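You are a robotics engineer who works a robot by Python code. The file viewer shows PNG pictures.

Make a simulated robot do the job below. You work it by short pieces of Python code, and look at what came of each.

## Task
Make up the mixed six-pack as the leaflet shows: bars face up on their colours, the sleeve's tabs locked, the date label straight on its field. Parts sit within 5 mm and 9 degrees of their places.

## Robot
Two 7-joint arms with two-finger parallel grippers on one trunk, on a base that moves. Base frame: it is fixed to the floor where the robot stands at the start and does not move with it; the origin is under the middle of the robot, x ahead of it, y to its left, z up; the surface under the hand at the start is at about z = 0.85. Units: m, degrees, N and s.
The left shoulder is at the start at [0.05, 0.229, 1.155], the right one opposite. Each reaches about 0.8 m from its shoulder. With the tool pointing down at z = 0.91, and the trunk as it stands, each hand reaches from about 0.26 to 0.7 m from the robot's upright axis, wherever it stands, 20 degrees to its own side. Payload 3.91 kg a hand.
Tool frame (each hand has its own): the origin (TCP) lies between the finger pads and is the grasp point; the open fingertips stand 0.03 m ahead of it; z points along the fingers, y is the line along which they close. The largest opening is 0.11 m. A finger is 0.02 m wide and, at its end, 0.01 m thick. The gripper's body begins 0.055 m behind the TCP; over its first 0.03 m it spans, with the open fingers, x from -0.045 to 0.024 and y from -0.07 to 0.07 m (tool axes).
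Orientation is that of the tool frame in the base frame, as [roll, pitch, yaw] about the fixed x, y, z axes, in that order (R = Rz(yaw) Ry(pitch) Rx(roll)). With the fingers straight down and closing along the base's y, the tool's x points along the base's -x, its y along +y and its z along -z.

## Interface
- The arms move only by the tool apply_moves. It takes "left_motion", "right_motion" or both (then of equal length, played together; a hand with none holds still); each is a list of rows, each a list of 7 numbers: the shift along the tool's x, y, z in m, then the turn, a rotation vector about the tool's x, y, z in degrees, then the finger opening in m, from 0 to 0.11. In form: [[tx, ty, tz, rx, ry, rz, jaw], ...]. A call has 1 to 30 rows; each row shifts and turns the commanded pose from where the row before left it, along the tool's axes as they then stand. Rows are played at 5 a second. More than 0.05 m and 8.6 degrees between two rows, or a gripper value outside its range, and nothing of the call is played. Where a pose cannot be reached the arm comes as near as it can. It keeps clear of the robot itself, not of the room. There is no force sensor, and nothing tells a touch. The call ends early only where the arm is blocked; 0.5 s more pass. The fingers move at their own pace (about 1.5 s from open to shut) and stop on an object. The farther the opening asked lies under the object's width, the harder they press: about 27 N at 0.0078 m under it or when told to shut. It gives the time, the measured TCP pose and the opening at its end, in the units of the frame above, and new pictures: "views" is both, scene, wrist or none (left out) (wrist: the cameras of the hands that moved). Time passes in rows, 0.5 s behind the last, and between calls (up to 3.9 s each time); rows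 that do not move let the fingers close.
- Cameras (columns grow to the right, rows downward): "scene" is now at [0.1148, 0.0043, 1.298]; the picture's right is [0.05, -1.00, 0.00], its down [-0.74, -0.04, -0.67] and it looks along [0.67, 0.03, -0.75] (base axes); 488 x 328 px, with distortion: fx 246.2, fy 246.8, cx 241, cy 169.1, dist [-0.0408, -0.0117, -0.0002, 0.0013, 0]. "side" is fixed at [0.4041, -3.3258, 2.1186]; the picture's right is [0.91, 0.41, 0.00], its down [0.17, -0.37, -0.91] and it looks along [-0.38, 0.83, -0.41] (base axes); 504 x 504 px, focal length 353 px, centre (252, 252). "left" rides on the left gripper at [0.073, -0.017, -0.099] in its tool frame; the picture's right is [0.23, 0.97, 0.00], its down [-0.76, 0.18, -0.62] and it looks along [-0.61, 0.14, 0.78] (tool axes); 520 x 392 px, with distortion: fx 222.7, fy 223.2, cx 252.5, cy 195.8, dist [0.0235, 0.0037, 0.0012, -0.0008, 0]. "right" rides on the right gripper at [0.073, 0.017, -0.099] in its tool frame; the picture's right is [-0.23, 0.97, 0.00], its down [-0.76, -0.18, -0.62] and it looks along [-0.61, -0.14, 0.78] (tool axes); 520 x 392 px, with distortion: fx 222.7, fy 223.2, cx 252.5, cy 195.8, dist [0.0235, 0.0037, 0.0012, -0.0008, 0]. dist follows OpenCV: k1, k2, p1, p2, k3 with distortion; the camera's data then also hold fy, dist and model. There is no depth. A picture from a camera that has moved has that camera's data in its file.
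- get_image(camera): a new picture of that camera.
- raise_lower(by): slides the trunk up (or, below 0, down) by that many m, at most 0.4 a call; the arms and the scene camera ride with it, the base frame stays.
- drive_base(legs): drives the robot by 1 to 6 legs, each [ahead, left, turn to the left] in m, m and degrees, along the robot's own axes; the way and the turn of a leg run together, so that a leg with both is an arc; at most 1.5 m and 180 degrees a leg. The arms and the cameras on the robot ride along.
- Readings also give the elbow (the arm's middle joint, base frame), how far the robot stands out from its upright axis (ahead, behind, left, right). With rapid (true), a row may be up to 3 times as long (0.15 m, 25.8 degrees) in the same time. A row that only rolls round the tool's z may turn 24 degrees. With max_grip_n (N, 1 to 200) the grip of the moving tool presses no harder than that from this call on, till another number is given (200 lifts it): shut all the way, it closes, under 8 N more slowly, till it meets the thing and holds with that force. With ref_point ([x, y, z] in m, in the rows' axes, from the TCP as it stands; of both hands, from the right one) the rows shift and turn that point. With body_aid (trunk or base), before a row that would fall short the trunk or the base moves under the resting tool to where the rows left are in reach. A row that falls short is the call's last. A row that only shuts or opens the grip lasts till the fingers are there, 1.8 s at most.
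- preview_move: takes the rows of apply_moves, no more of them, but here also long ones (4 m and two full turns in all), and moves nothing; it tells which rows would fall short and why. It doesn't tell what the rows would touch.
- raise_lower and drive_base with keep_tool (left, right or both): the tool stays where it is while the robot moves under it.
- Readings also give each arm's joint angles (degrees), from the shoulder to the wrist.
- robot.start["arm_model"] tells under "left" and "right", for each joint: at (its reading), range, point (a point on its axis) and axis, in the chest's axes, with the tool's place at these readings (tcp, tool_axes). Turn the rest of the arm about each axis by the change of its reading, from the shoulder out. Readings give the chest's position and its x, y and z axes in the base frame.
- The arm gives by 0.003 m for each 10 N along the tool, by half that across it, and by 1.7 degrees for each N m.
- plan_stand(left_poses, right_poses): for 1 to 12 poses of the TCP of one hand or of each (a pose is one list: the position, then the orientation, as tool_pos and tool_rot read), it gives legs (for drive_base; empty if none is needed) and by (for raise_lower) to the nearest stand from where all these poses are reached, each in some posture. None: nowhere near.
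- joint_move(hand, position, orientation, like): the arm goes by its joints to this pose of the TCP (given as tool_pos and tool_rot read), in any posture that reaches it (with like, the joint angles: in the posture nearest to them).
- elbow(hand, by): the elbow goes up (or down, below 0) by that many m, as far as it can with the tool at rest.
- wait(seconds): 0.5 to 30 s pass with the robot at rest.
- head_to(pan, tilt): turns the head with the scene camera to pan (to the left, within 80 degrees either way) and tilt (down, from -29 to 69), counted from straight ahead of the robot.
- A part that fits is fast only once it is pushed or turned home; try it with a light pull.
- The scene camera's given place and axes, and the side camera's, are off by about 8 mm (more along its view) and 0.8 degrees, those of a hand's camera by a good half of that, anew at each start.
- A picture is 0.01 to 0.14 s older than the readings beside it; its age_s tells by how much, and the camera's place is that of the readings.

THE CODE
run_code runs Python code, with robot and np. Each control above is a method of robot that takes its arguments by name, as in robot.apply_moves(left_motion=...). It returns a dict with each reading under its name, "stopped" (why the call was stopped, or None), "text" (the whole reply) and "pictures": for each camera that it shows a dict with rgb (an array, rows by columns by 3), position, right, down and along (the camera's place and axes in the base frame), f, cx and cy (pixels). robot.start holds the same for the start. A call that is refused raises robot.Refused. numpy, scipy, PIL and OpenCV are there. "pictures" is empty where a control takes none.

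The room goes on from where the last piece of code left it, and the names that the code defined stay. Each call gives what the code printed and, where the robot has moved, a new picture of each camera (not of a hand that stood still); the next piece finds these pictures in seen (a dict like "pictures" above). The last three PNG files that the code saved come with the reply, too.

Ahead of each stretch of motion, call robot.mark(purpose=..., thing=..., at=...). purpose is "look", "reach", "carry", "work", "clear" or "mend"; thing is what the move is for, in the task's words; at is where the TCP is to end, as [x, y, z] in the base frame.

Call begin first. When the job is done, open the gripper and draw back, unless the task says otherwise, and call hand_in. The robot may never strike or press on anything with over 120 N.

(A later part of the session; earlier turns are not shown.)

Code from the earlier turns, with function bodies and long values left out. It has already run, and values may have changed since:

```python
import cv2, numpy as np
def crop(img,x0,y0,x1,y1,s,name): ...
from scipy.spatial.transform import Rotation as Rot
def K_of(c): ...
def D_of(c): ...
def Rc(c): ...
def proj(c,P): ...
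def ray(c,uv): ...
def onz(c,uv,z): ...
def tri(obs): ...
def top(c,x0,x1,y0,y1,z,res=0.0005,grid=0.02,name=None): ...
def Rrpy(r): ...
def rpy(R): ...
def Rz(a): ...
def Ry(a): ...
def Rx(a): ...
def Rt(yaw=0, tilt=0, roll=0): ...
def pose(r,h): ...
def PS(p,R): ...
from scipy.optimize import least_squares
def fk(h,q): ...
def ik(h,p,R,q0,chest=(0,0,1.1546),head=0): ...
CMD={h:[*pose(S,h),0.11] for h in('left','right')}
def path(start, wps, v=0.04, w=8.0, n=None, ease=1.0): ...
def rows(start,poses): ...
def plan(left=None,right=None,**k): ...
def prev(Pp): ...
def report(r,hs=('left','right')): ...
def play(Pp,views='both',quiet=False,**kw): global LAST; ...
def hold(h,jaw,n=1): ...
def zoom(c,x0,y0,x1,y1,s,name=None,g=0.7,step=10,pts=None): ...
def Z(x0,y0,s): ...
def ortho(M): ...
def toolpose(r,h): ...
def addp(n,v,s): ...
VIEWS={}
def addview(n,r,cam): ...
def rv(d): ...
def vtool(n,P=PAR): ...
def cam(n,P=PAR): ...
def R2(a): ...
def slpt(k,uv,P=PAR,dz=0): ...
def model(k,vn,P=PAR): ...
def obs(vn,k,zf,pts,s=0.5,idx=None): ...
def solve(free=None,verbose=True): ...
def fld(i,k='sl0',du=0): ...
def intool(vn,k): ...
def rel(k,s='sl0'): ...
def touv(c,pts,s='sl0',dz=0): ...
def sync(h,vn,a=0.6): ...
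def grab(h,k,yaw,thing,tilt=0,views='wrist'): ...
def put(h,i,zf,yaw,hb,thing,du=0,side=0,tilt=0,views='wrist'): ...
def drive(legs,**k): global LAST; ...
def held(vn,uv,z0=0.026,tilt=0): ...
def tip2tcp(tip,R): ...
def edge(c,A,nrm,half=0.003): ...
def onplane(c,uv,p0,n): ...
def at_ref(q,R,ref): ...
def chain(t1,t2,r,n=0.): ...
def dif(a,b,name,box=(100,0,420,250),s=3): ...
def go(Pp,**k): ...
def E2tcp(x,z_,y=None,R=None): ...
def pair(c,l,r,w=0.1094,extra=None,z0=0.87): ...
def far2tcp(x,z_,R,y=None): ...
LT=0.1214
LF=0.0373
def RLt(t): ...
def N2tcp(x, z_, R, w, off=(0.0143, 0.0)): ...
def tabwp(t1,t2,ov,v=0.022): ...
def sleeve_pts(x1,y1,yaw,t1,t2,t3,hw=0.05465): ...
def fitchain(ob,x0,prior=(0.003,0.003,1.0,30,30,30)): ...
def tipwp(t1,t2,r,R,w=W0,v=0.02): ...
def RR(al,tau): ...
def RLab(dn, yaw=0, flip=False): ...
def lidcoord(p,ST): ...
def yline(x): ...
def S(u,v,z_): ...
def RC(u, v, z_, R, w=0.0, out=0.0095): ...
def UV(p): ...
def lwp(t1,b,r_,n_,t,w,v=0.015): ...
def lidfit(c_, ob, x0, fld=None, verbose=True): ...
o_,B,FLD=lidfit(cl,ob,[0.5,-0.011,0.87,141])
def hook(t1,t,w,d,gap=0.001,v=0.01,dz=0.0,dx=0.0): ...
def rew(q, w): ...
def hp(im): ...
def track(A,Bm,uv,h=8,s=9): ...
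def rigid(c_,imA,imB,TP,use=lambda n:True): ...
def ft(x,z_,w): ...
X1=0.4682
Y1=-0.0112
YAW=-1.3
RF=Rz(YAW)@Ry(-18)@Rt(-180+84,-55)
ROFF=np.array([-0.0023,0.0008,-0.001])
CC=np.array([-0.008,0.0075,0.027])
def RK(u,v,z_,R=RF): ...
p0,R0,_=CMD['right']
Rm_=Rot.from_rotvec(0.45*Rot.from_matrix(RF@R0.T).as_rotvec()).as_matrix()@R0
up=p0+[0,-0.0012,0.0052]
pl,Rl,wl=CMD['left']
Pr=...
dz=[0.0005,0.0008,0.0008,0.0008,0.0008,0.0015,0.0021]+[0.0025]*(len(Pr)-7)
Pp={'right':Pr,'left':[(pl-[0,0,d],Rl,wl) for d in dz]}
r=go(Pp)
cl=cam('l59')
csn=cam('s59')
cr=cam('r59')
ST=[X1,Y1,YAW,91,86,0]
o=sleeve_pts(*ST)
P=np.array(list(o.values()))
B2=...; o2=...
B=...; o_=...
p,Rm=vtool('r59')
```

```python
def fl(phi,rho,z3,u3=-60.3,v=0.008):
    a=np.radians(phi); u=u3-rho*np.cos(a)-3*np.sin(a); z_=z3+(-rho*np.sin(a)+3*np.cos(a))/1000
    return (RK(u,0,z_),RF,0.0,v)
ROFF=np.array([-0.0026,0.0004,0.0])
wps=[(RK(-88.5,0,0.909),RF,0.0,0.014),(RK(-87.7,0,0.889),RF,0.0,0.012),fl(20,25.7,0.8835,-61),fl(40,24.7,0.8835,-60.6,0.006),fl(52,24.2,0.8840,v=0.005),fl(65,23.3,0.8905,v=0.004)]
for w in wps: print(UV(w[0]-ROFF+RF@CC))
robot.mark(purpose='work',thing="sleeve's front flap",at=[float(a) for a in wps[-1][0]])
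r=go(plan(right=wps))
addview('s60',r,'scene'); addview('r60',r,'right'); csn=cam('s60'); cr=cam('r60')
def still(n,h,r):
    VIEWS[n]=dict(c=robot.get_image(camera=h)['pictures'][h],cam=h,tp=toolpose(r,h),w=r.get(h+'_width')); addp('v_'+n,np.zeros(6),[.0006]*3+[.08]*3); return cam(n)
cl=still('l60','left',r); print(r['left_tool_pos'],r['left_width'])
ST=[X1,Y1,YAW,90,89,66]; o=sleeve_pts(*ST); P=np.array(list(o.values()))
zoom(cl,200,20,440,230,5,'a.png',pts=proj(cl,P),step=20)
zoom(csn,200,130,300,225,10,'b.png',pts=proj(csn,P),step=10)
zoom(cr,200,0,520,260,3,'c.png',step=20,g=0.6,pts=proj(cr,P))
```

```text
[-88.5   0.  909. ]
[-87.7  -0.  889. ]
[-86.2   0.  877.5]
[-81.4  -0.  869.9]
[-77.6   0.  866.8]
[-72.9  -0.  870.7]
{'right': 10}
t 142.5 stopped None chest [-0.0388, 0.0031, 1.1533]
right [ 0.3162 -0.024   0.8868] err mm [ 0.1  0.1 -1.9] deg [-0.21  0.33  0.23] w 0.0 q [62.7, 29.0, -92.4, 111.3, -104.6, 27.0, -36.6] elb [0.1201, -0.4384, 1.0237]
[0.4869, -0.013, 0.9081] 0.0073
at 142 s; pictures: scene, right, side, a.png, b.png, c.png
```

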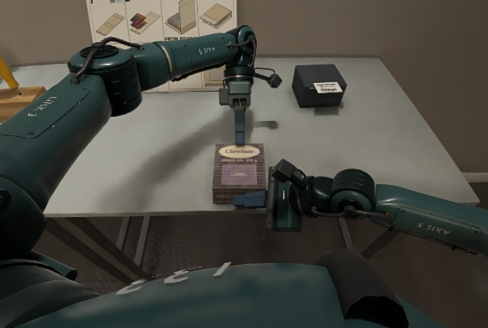

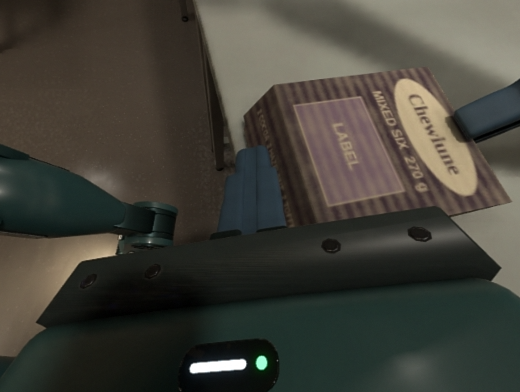

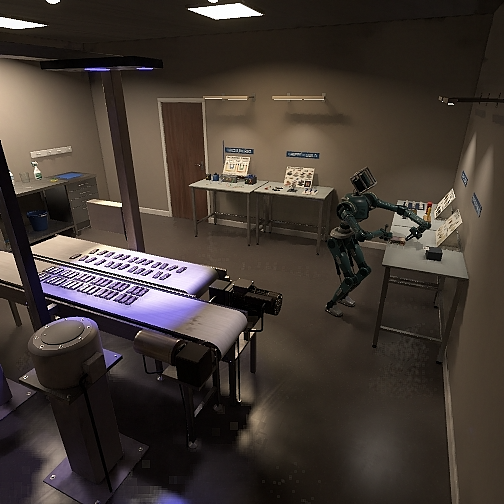

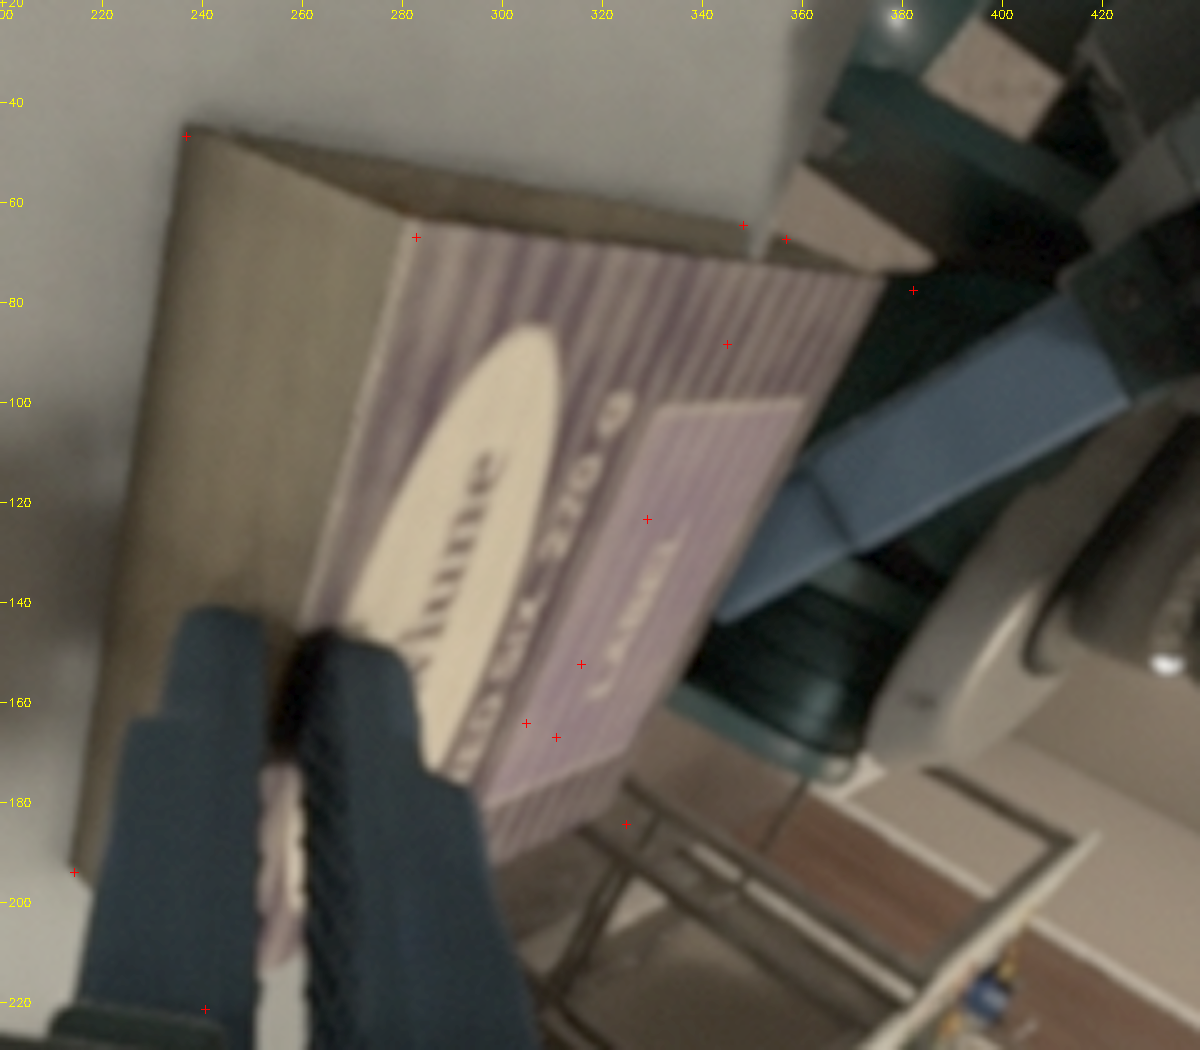

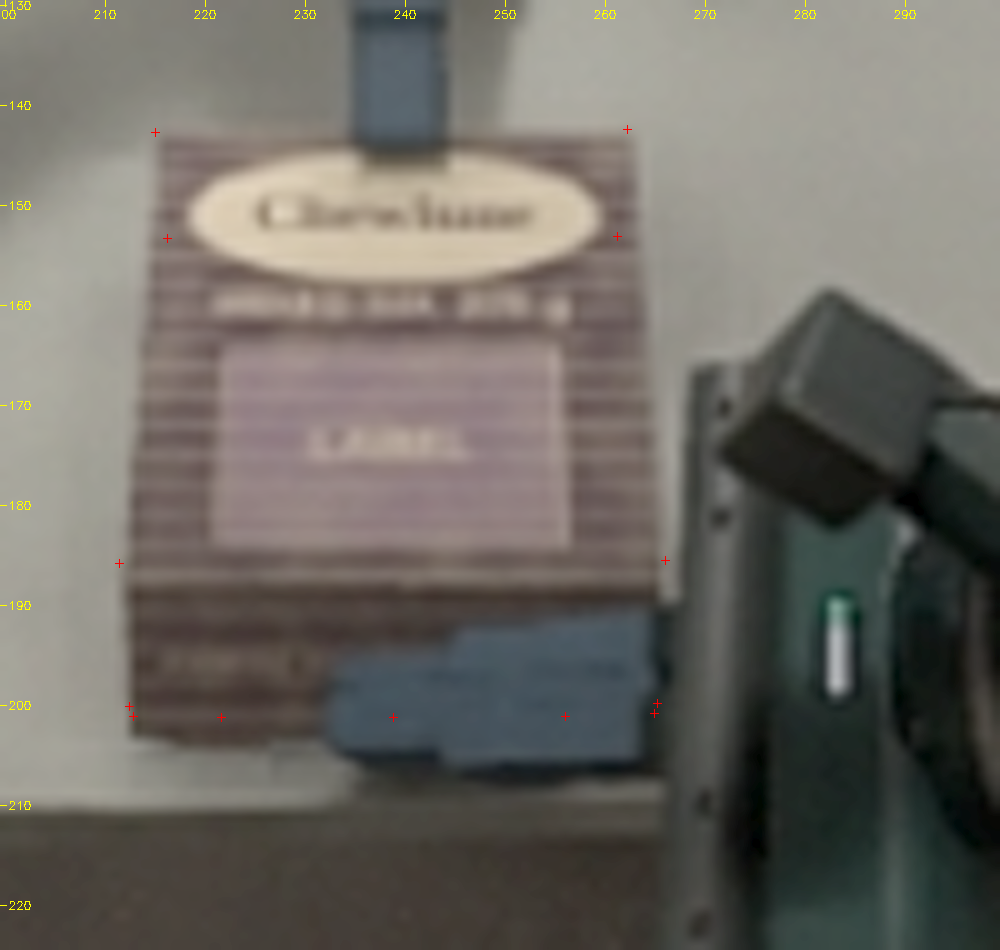

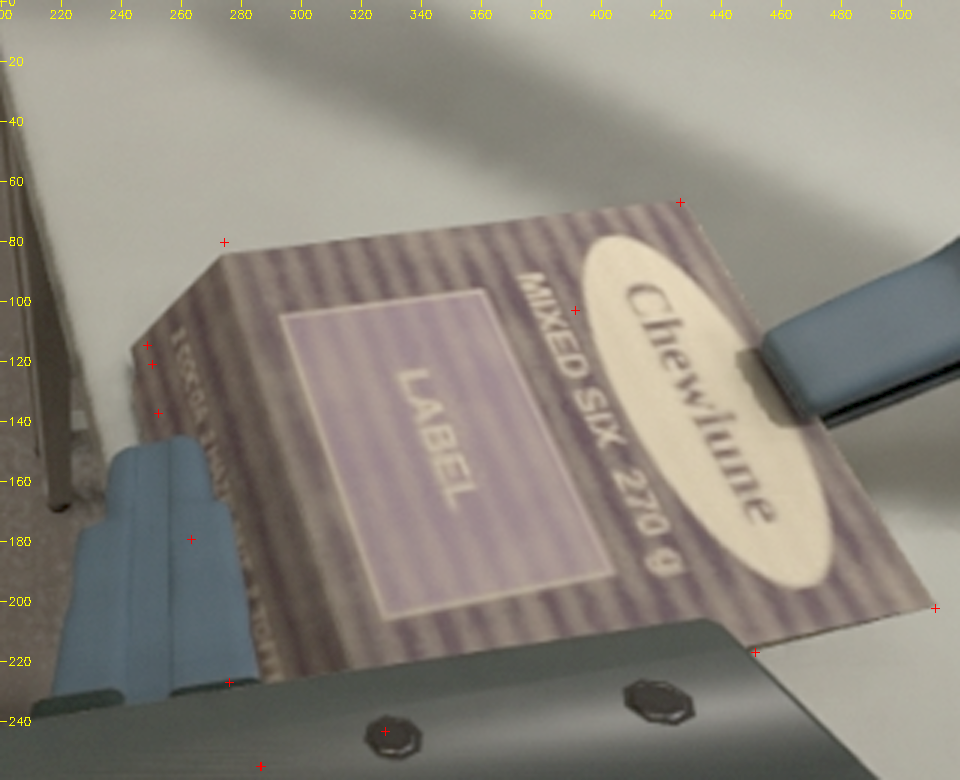

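```python
o2,B2,_=lidfit(cr,[('c2R',(511,201)),('c2L',(426.5,66.5)),('c3L',(274,84.3)),('f0R',(404.7,191)),('f1R',(328.3,206)),('f1L',(292.7,104.3)),('f0L',(361.3,96))],[0.468,-0.011,0.888,180],fld=FLD)
o_,B,_=lidfit(cl,[('c2R',(281,63)),('c3R',(376.5,75)),('c3L',(321.5,182)),('f0R',(331,100.5)),('f1R',(360.5,99)),('f1L',(324,169.3))],[0.468,-0.011,0.888,180],fld=FLD)
print('c1R',UV(onz(cl,[(236.5,44.3)],0.8505)[0]),'fR',UV(onz(cl,[(350.5,64.5)],0.8512)[0]))
for oo,BB in((o2,B2),(o_,B)): print('c2',UV(oo),'c3',UV(oo+BB[:,0]*LT))
c3L=o2+B2@[LT,0.05465,0]
def flapfit(c_,c3,uv,L=0.0344):
    f=lambda a:proj(c_,c3+Rz(YAW)@[-L*np.cos(a[0]),0,-L*np.sin(a[0])])[0]-uv
    s=least_squares(f,[1.0]); return np.degrees(s.x[0]).round(1),s.fun.round(1)
print(flapfit(cr,c3L,(243.3,116)))
e=tri([(cr,(243.3,116)),(csn,(212.8,203.2))]); print(UV(e[0]),e[1]); e=tri([(cr,(274,84.3)),(csn,(212.3,188))]); print(UV(e[0]),e[1])
p,Rm=vtool('r60'); print('corner',UV(p+Rm@CC), 'cmd',UV(CMD['right'][0]-ROFF+RF@CC))
zoom(cr,225,70,305,160,11,'a.png',step=5,g=0.5)
zoom(cl,330,50,400,100,14,'b.png',step=5,g=0.45)
```

```text
origin [ 0.4701 -0.0104  0.8872] b -179.3 v axis [0.022 1.    0.001] field [] res [-0.2 -0.2  0.3  0.5  1.2  0.3  0.6 -0.2 -0.4  0.7 -0.5 -0.3 -1.  -0.7]
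origin [ 0.4683 -0.0124  0.8866] b -179.3 v axis [0.028 1.    0.003] field [] res [ 0.3  0.   0.2 -0.1 -0.3 -0.4 -0.8 -0.2  0.1  0.   0.4  0.7]
c1R [ 60.5 -55.7 850.5] fR [-77.2 -55.  851.2]
c2 [ 62.5   0.9 887.2] c3 [-58.9   0.8 885.8]
c2 [ 60.7  -1.2 886.6] c3 [-60.6  -0.5 885.1]
(np.float64(54.0), array([ 0.3, -0.6]))
[-80.5  54.2 857.7] [array([-1.1,  1.1]), array([-0.2, -0.5])]
[-61.9  53.5 886.9] [array([-1.9,  1.6]), array([-0.1, -0.8])]
corner [-75.4   0.  869.3] cmd [-72.9  -0.  870.7]
at 142 s; pictures: a.png, b.png
```

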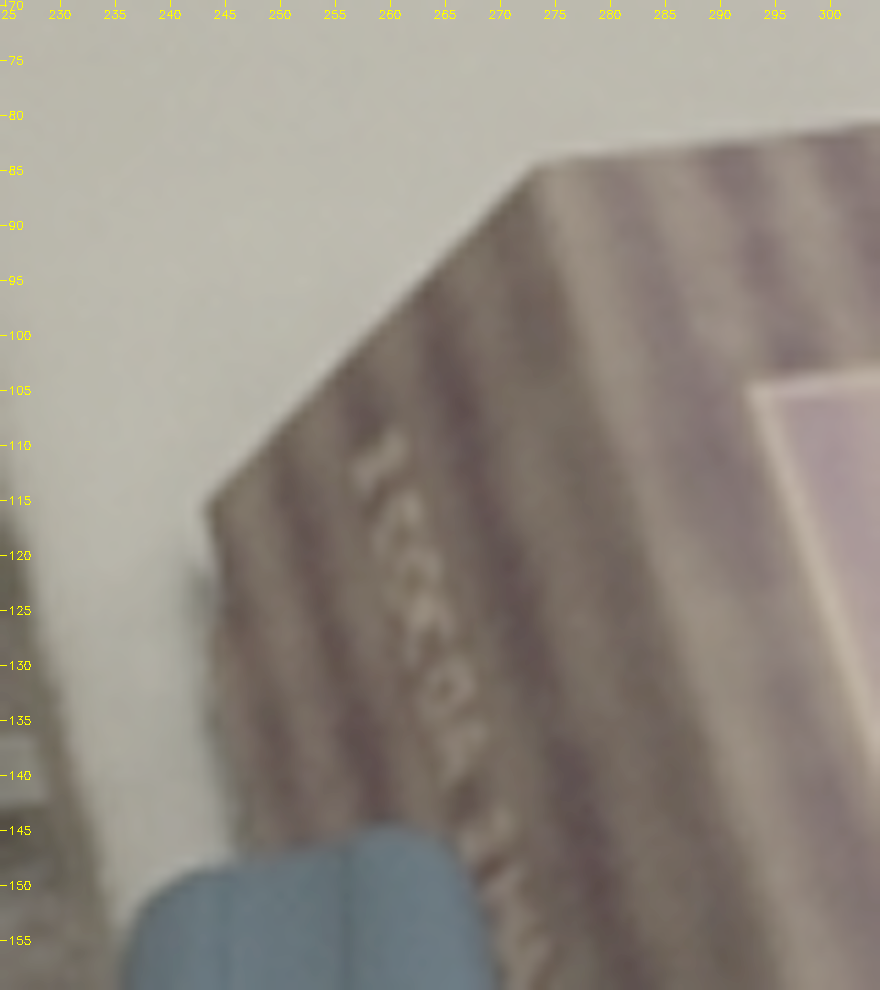

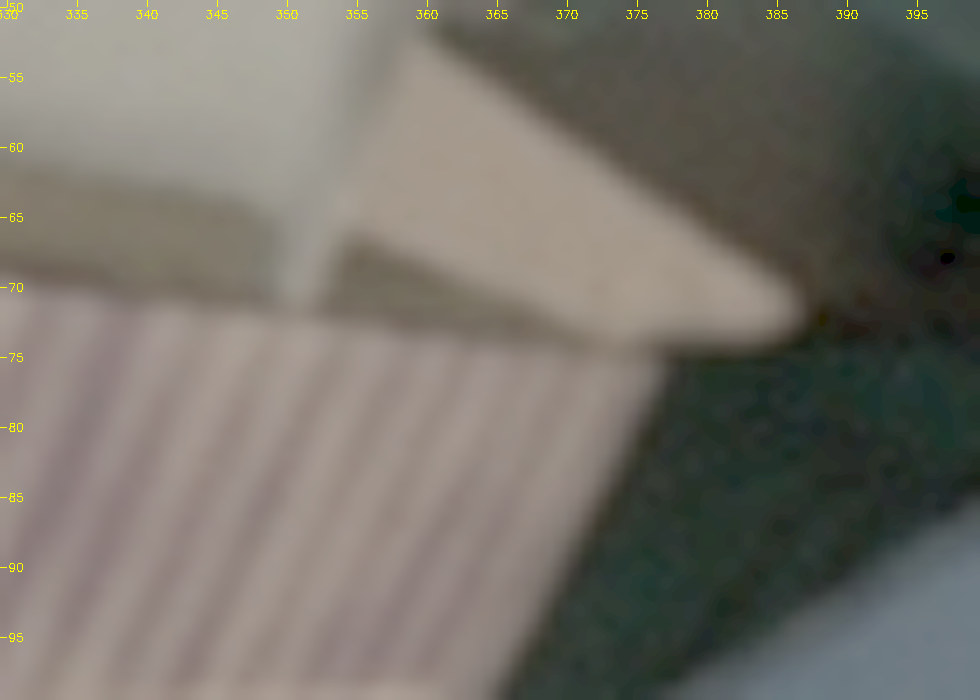

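```python
p0=CMD['right'][0].copy(); dU=lambda du,dz:Rz(YAW)@[du/1000,0,dz/1000]
Pp={'right':[(p0+dU(*d),RF,0.0) for d in[(1.3,-0.1),(2.8,0.0),(3.7,1.8),(4.3,3.8),(4.6,4.9)]]}
robot.mark(purpose='work',thing="sleeve's front flap",at=[float(a) for a in Pp['right'][-1][0]])
r=go(Pp)
addview('s61',r,'scene'); addview('r61',r,'right'); csn=cam('s61'); cr=cam('r61'); cl=still('l61','left',r); print(r['left_tool_pos'],r['left_width'])
zoom(cl,200,20,440,230,5,'a.png',step=20)
zoom(csn,200,130,300,225,10,'b.png',step=10)
zoom(cr,200,40,520,240,4,'c.png',step=20,g=0.6)
```

```text
{'right': 5}
t 143.6 stopped None chest [-0.0388, 0.0031, 1.1533]
right [ 0.3203 -0.0246  0.8923] err mm [-0.4 -0.4 -1.3] deg [-0.32  0.36  0.31] w 0.0 q [63.4, 28.7, -92.0, 110.9, -103.3, 27.5, -37.0] elb [0.1219, -0.4362, 1.0271]
[0.487, -0.013, 0.9082] 0.0072
at 144 s; pictures: scene, right, side, a.png, b.png, c.png
```

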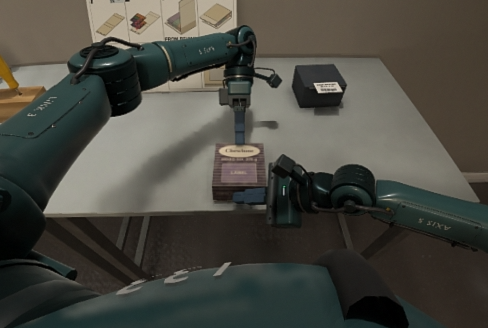

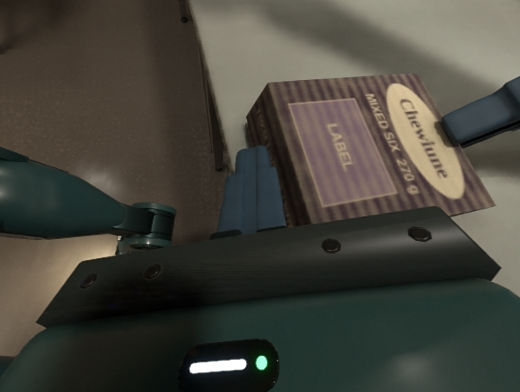

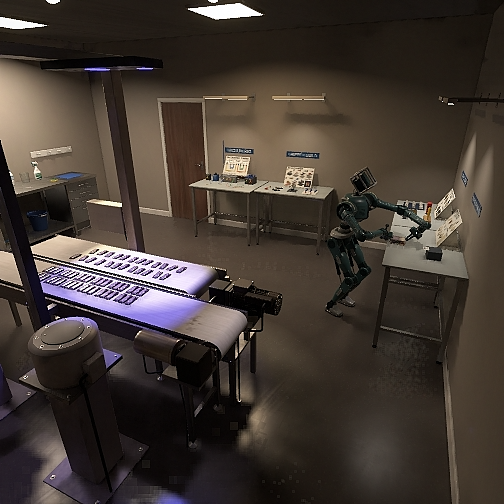

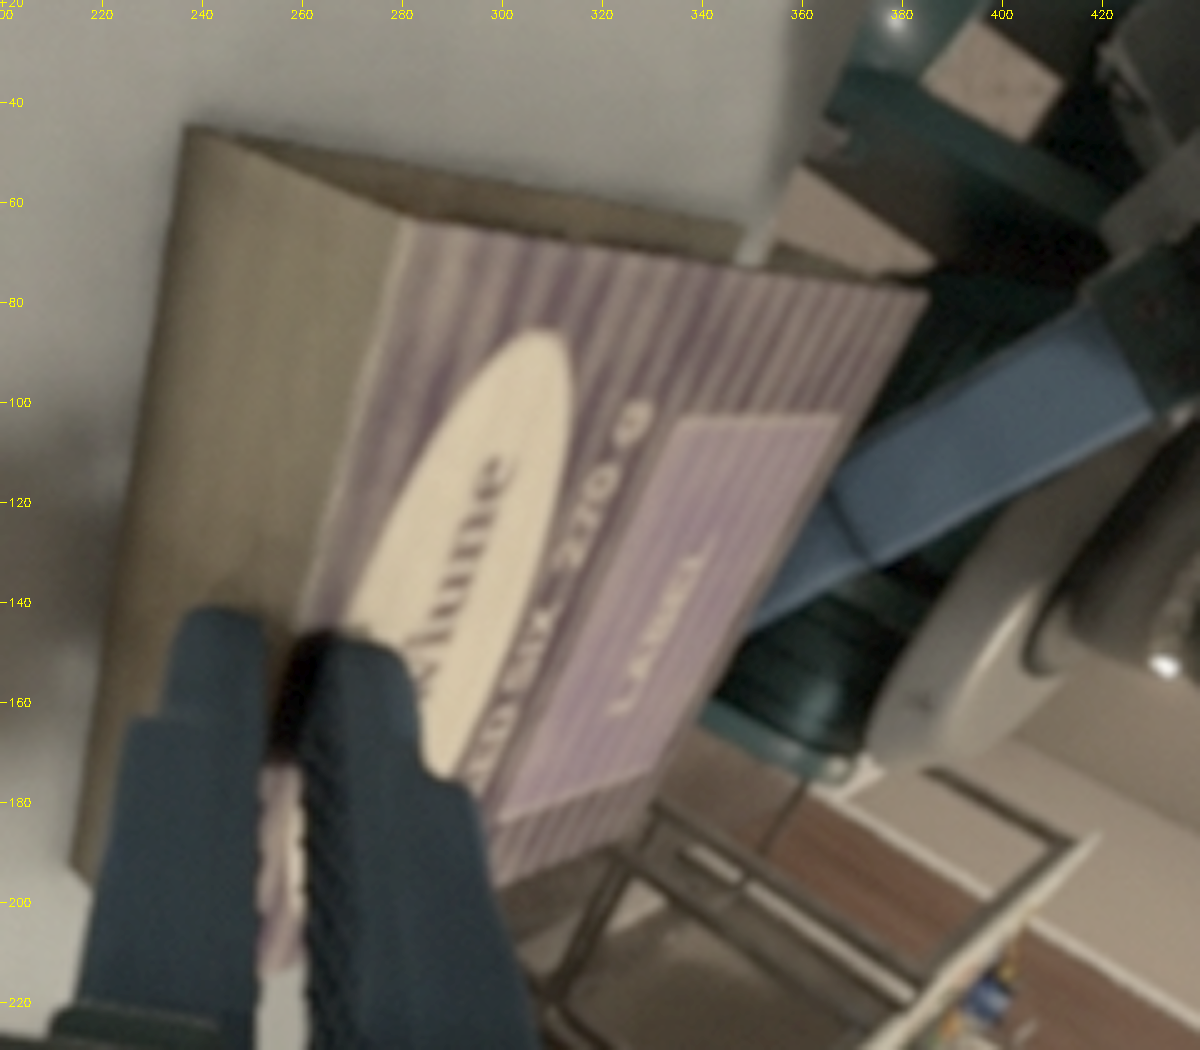

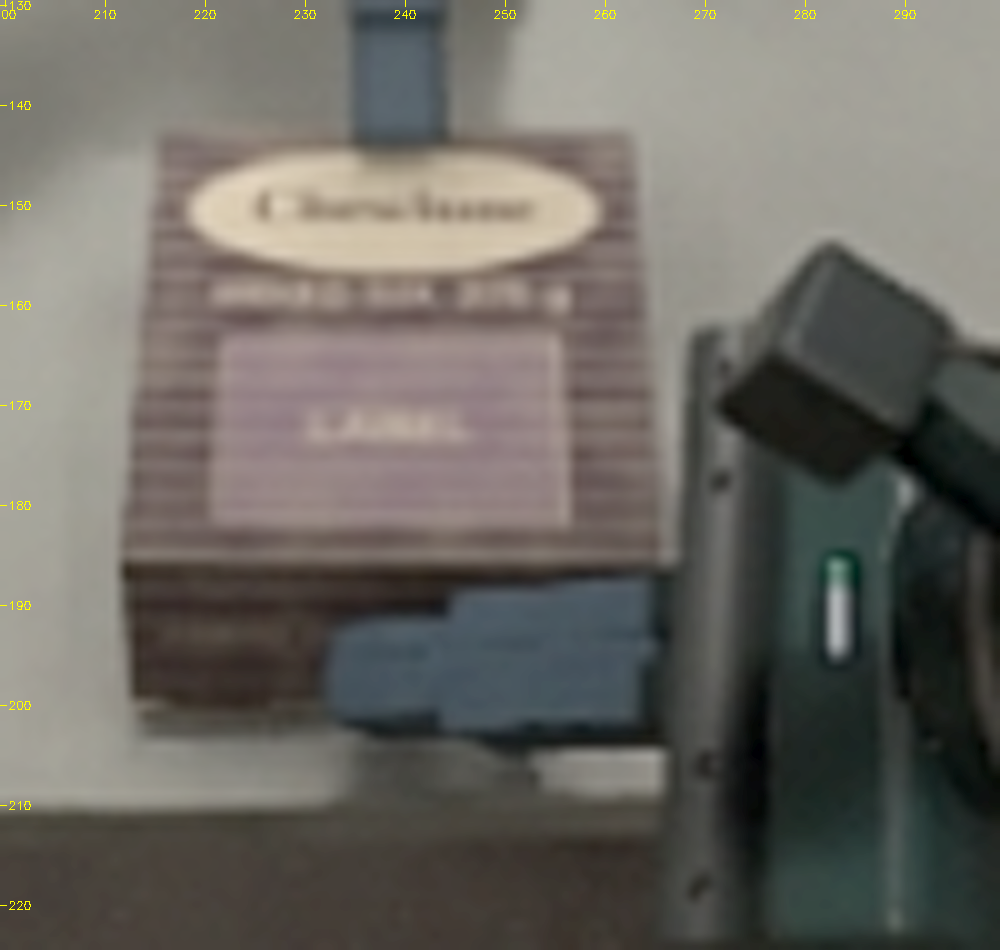

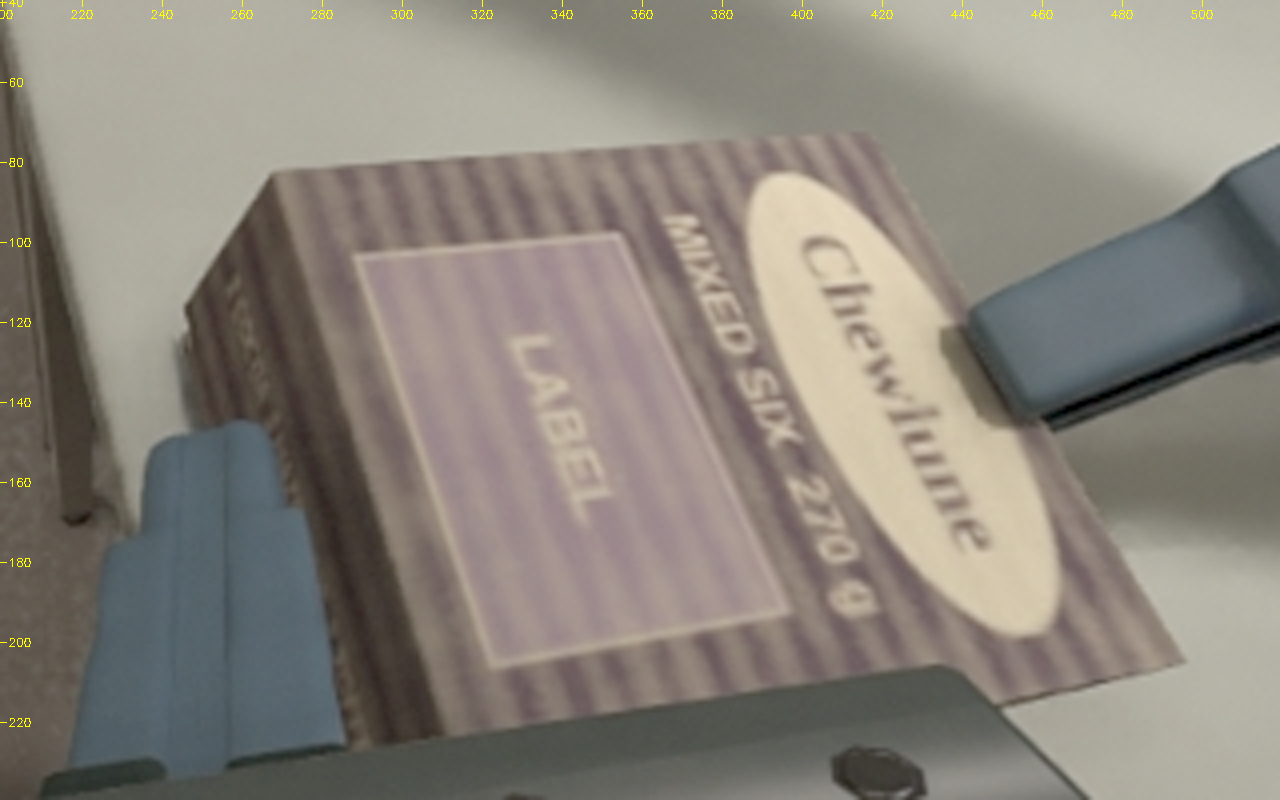

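```python
o2,B2,_=lidfit(cr,[('c2R',(496,204.5)),('c2L',(416.5,72.3)),('c3L',(268.3,82.5)),('f0R',(397.3,192.5)),('f1R',(323,206.7)),('f1L',(287.7,103)),('f0L',(355,97))],[0.468,-0.011,0.888,180],fld=FLD)
o_,B,_=lidfit(cl,[('c2R',(280.5,63)),('c3R',(385.5,77.7)),('c3L',(327,187)),('f0R',(335,103.3)),('f1R',(368,102)),('f1L',(329,174))],[0.468,-0.011,0.888,180],fld=FLD)
for oo,BB in((o2,B2),(o_,B)): print('c2',UV(oo),'c3',UV(oo+BB[:,0]*LT))
c3L=o2+B2@[LT,0.05465,0]
print(flapfit(cr,c3L,(245.8,116)))
e=tri([(cr,(245.8,116)),(csn,(213,199))]); print(UV(e[0]),e[1]); e=tri([(cr,(268.3,82.5)),(csn,(211.7,185.7))]); print(UV(e[0]),e[1])
p,Rm=vtool('r61'); print('corner',UV(p+Rm@CC), 'cmd',UV(CMD['right'][0]-ROFF+RF@CC))
zoom(cr,225,70,305,160,11,'a.png',step=5,g=0.5,pts=proj(cr,[S(-73,54.65,0.8517),S(-73,20,0.8517)]))
zoom(csn,205,180,245,212,24,'b.png',step=5,g=0.5,pts=proj(csn,[S(-73,54.65,0.8517),S(-73,20,0.8517),S(-63,47.7,0.8517)]))
```

```text
origin [ 0.4698 -0.01    0.887 ] b 177.3 v axis [0.018 1.    0.001] field [] res [-0.1 -0.4  0.3  0.2  1.5 -0.1  0.7  0.  -0.5  0.5 -0.9 -0.3 -1.  -0.1]
origin [ 0.4714 -0.0128  0.8891] b 177.6 v axis [0.026 1.    0.006] field [] res [ 0.1  0.1 -0.1 -0.1 -0.6 -0.5 -0.2 -0.4  0.1  0.3  0.7  0.7]
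c2 [ 62.2   1.2 887. ] c3 [-59.    0.7 892.7]
c2 [ 63.9  -1.6 889.1] c3 [-57.4  -1.2 894.1]
(np.float64(65.9), array([-0. ,  0.2]))
[-74.4  53.4 863.3] [array([-0.6,  0.6]), array([-0.1, -0.3])]
[-61.5  54.1 893.3] [array([-1.1,  0.9]), array([-0.1, -0.4])]
corner [-71.4   0.  873.9] cmd [-68.3  -0.  875.6]
at 144 s; pictures: a.png, b.png
```

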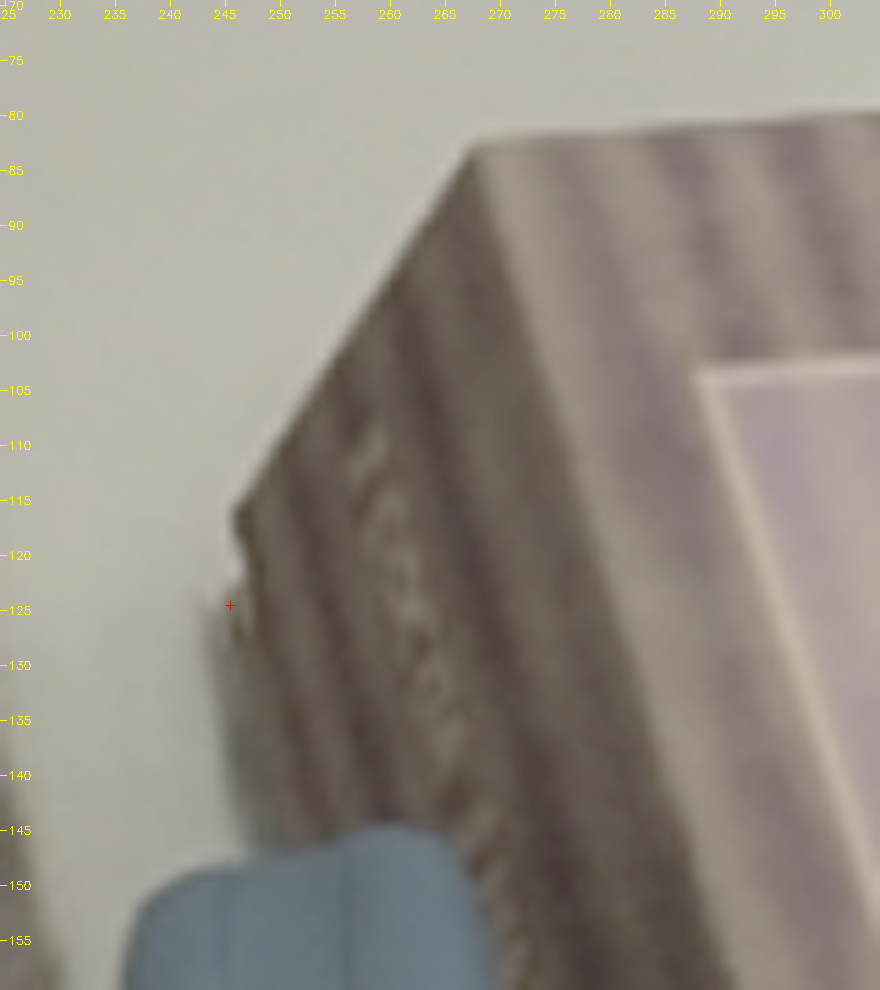

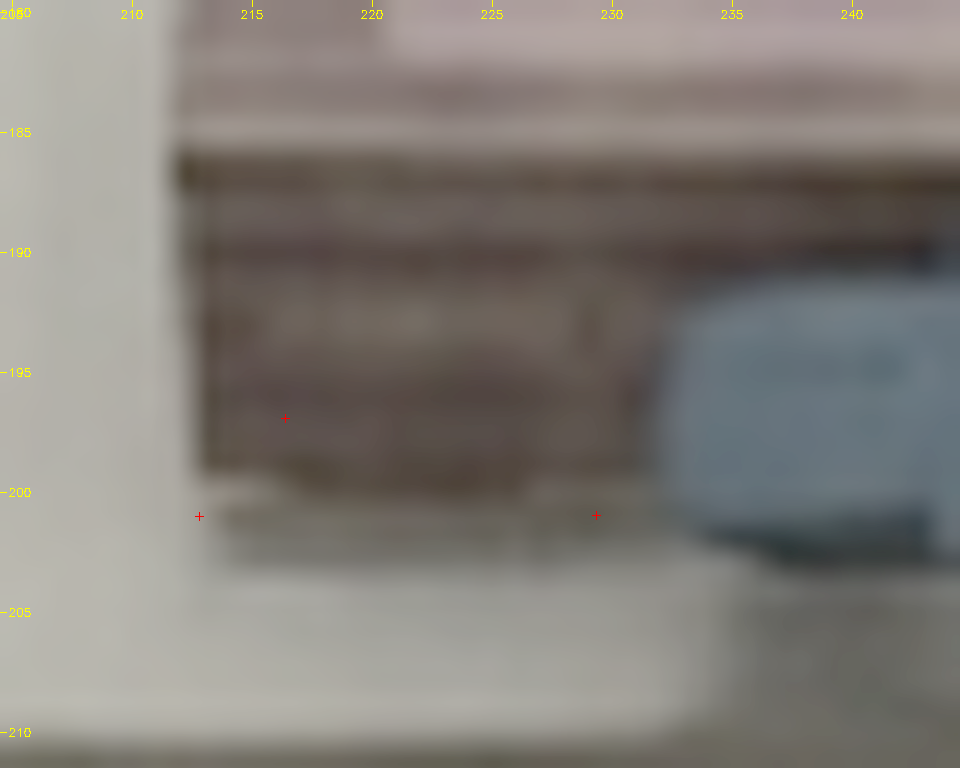

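```python
p0=CMD['right'][0].copy()
Pp={'right':[(p0+dU(*d),RF,0.0) for d in[(1.6,-0.7),(4.2,-1.5),(6.7,-2.0),(8.0,-2.1)]]}
robot.mark(purpose='work',thing="sleeve's front flap",at=[float(a) for a in Pp['right'][-1][0]])
r=go(Pp)
addview('s62',r,'scene'); addview('r62',r,'right'); csn=cam('s62'); cr=cam('r62'); cl=still('l62','left',r); print(r['left_tool_pos'],r['left_width'])
SL=[S(-73,54.65,0.8517),S(-63,47.7,0.8517),S(-63,23.7,0.8517),S(-59,47.7,0.8517)]
zoom(cr,225,70,305,160,11,'a.png',step=5,g=0.5,pts=proj(cr,SL))
zoom(csn,205,180,275,212,16,'b.png',step=5,g=0.5,pts=proj(csn,SL))
zoom(cr,200,40,520,240,4,'c.png',step=20,g=0.6)
```

```text
{'right': 4}
t 144.8 stopped None chest [-0.0388, 0.0031, 1.1533]
right [ 0.3295 -0.0246  0.8906] err mm [ 0.8 -0.3 -0.9] deg [-0.17  0.22  0.07] w 0.0 q [63.7, 27.9, -91.8, 109.0, -101.0, 27.3, -39.4] elb [0.1247, -0.4339, 1.0272]
[0.4866, -0.013, 0.9082] 0.0073
at 145 s; pictures: scene, right, side, a.png, b.png, c.png
```

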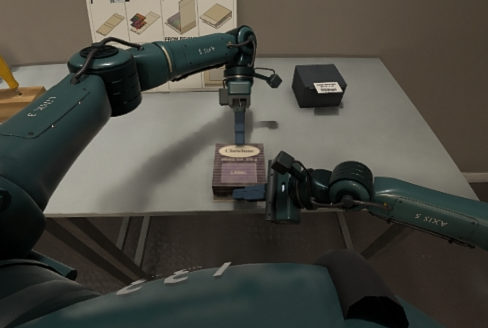

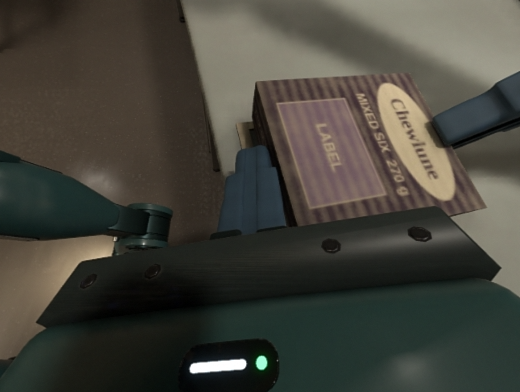

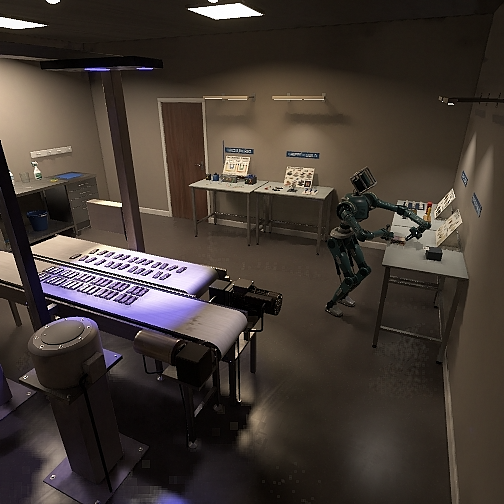

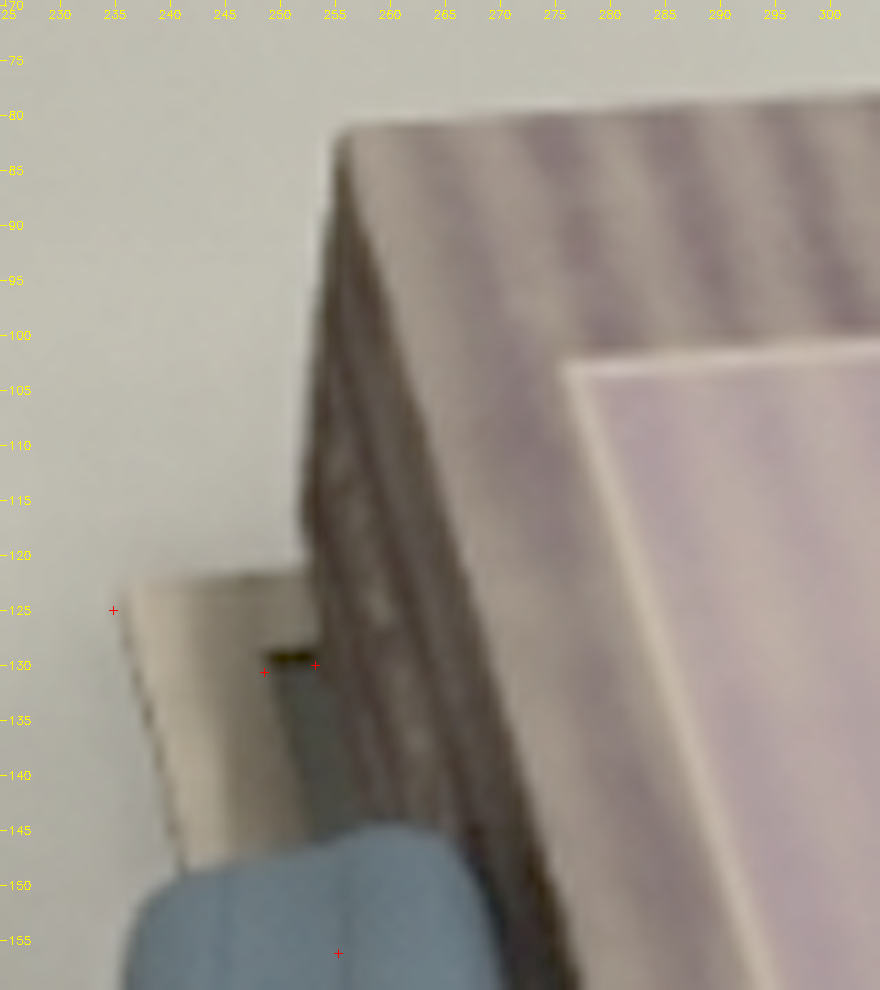

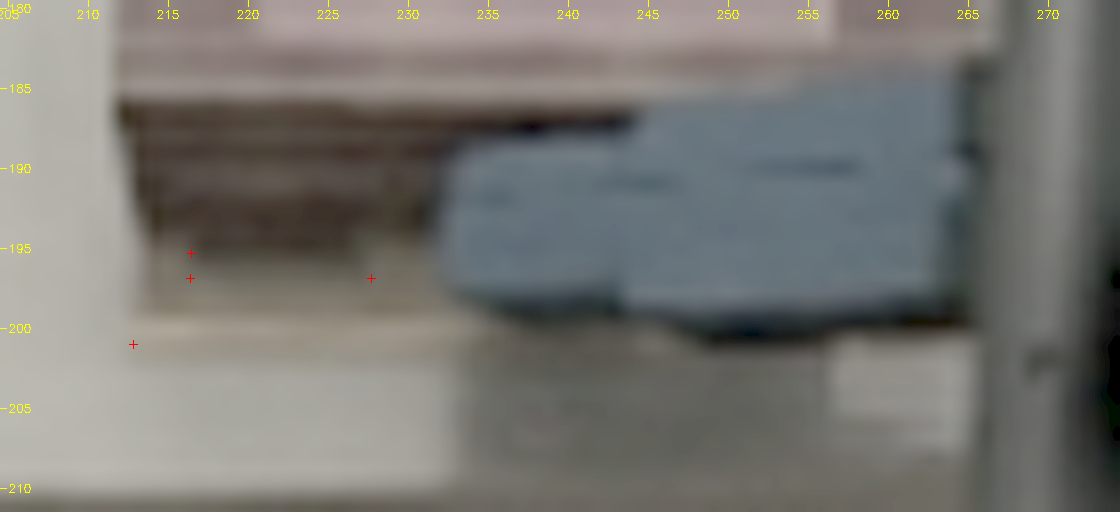

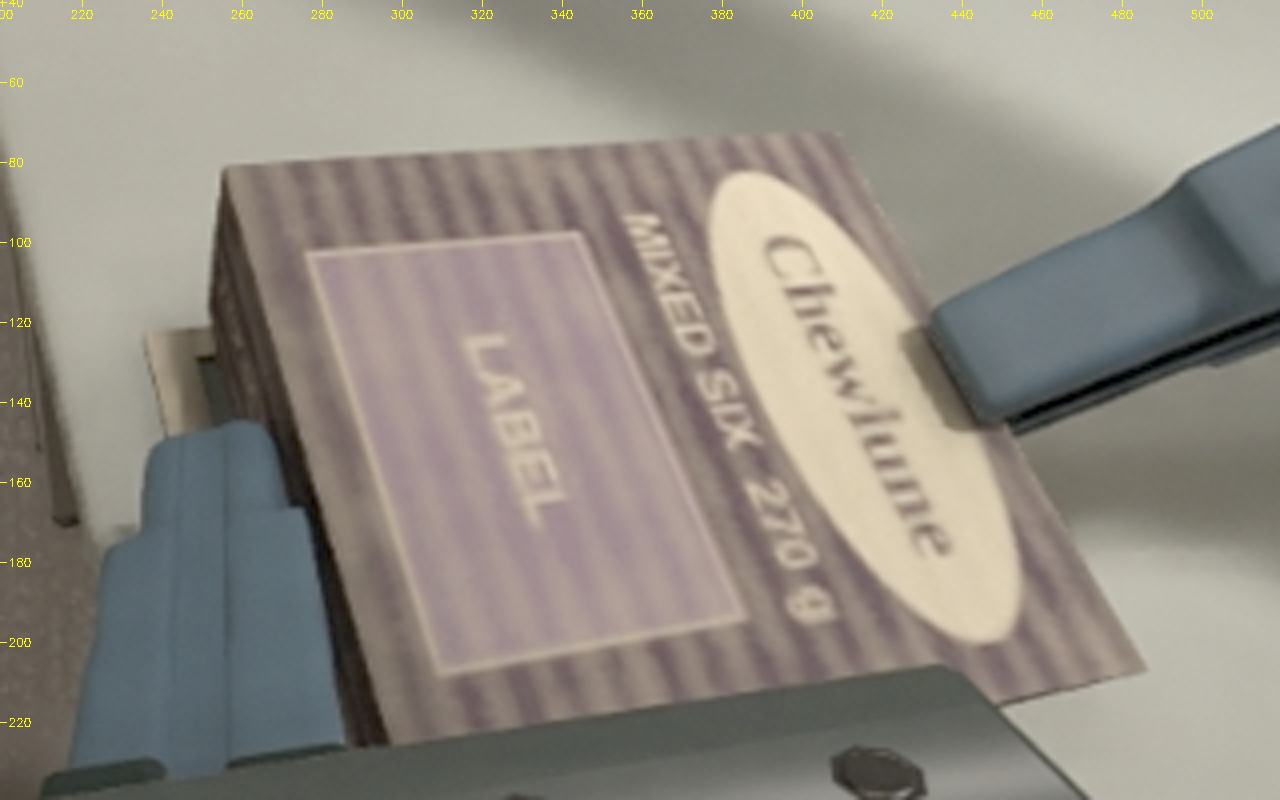

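```python
o2,B2,_=lidfit(cr,[('c2R',(486,206.7)),('c2L',(409.3,72.3)),('c3L',(255.5,81.3)),('f0R',(386.7,194.3)),('f1R',(309,208.7)),('f1L',(275.7,102.3)),('f0L',(344.5,97))],[0.468,-0.011,0.888,180],fld=FLD)
print('c2',UV(o2),'c3',UV(o2+B2[:,0]*LT))
sl=onz(cr,[(248.3,128.7),(252.5,146),(235.5,122.5)],0.8517); print([UV(a) for a in sl])
# points on the plane of the sleeve's left edge
pl_=sl[2]; nrm=Rz(YAW)@[0,1,0]
for n,uv in[('c3L',(255.3,81.3)),('eL',(251.7,116.5))]: print(n,UV(onplane(cr,[uv],pl_,nrm)[0]))
for z_ in(0.854,0.856): print([UV(a) for a in onz(cr,[(254.3,131),(257.3,143)],z_)])
e=tri([(cr,(251.7,116.5)),(csn,(213.6,193.8))]); print(UV(e[0]),e[1])
p,Rm=vtool('r62'); print('corner',UV(p+Rm@CC),UV(cr['position']))
zoom(cr,240,110,280,150,22,'a.png',step=5,g=0.35)
```

```text
origin [ 0.4698 -0.0106  0.8875] b 177.3 v axis [0.024 1.    0.005] field [] res [ 0.3 -0.2 -0.6 -0.1  2.2 -0.1 -0.1  0.2 -0.3  0.7 -1.  -0.3 -0.6 -0.4]
c2 [ 62.2   0.7 887.5] c3 [-59.1   0.8 893.2]
[array([-62.8,  49.5, 851.7]), array([-63. ,  33. , 851.7]), array([-72. ,  57. , 851.7])]
c3L [-60.1  57.  892. ]
eL [-58.7  57.  856.8]
[array([-59.,  45., 854.]), array([-59.2,  33.7, 854. ])]
[array([-59.5,  43.7, 856. ]), array([-59.8,  32.5, 856. ])]
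[-60.5  53.2 861.1] [array([-0.5,  0.6]), array([-0.1, -0.3])]
corner [-62.5   0.1 872.6] [-102.1  -58.2 1005.8]
at 145 s; pictures: a.png
```

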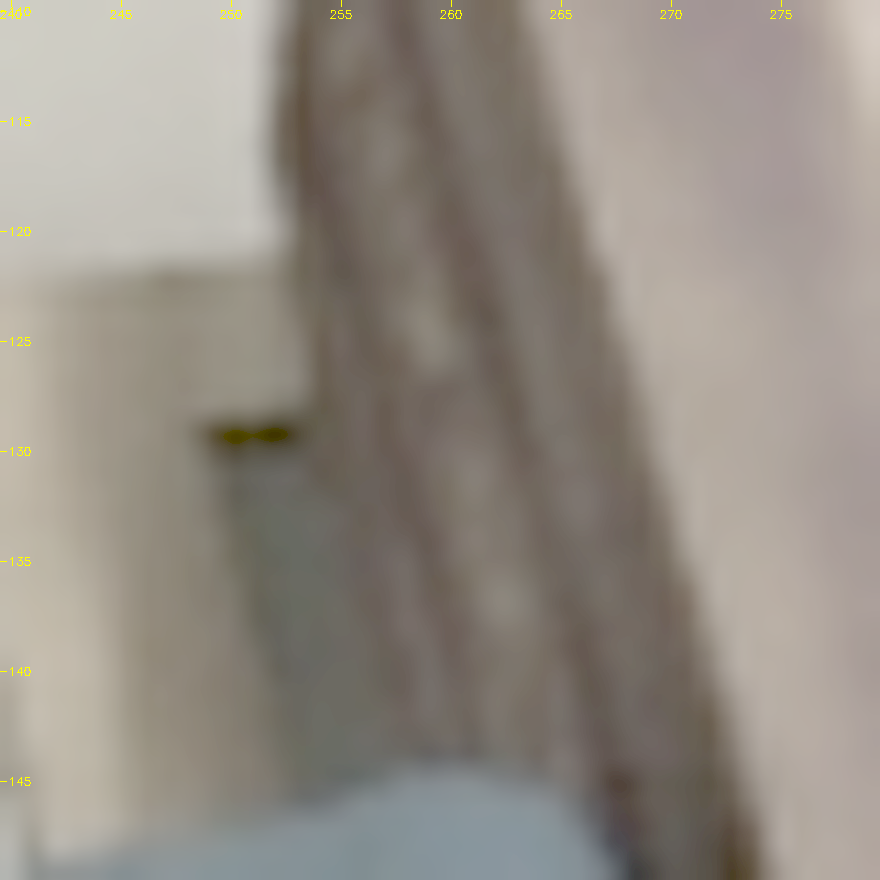

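```python
p0=CMD['right'][0].copy(); pl,Rl,wl=CMD['left']
D=[(-0.6,-1.0),(-1.2,-2.6),(-1.6,-4.2),(-1.9,-5.6),(-2.0,-6.5)]; dz=[0.0003,0.0008,0.0013,0.0018,0.002]
Pp={'right':[(p0+dU(*d),RF,0.0) for d in D],'left':[(pl-[0.3*d,0,d],Rl,wl) for d in dz]}
robot.mark(purpose='work',thing="sleeve's tabs (into their slots)",at=[float(a) for a in Pp['right'][-1][0]])
r=go(Pp)
addview('s63',r,'scene'); addview('r63',r,'right'); csn=cam('s63'); cr=cam('r63'); addview('l63',r,'left'); cl=cam('l63')
zoom(cr,230,70,290,160,11,'a.png',step=5,g=0.4)
zoom(csn,205,180,275,212,16,'b.png',step=5,g=0.5,pts=proj(csn,SL))
zoom(cr,200,40,520,240,4,'c.png',step=20,g=0.6)
```

```text
{'right': 5, 'left': 5}
t 146.1 stopped None chest [-0.0393, 0.003, 1.1533]
right [ 0.3274 -0.0248  0.8841] err mm [ 0.7 -0.5 -0.9] deg [-0.08 -0.07 -0.03] w 0.0 q [62.8, 28.0, -92.1, 108.7, -101.7, 26.5, -39.8] elb [0.1221, -0.433, 1.0255]
left [ 0.4874 -0.0132  0.9083] err mm [ 2.6 -1.7  4.1] deg [-0.3   0.01 -0.05] w 0.0079 q [80.3, 19.5, -91.6, 44.7, -63.3, 109.7, -43.4] elb [0.3923, 0.1803, 1.1014]
at 146 s; pictures: scene, right, side, a.png, b.png, c.png
```

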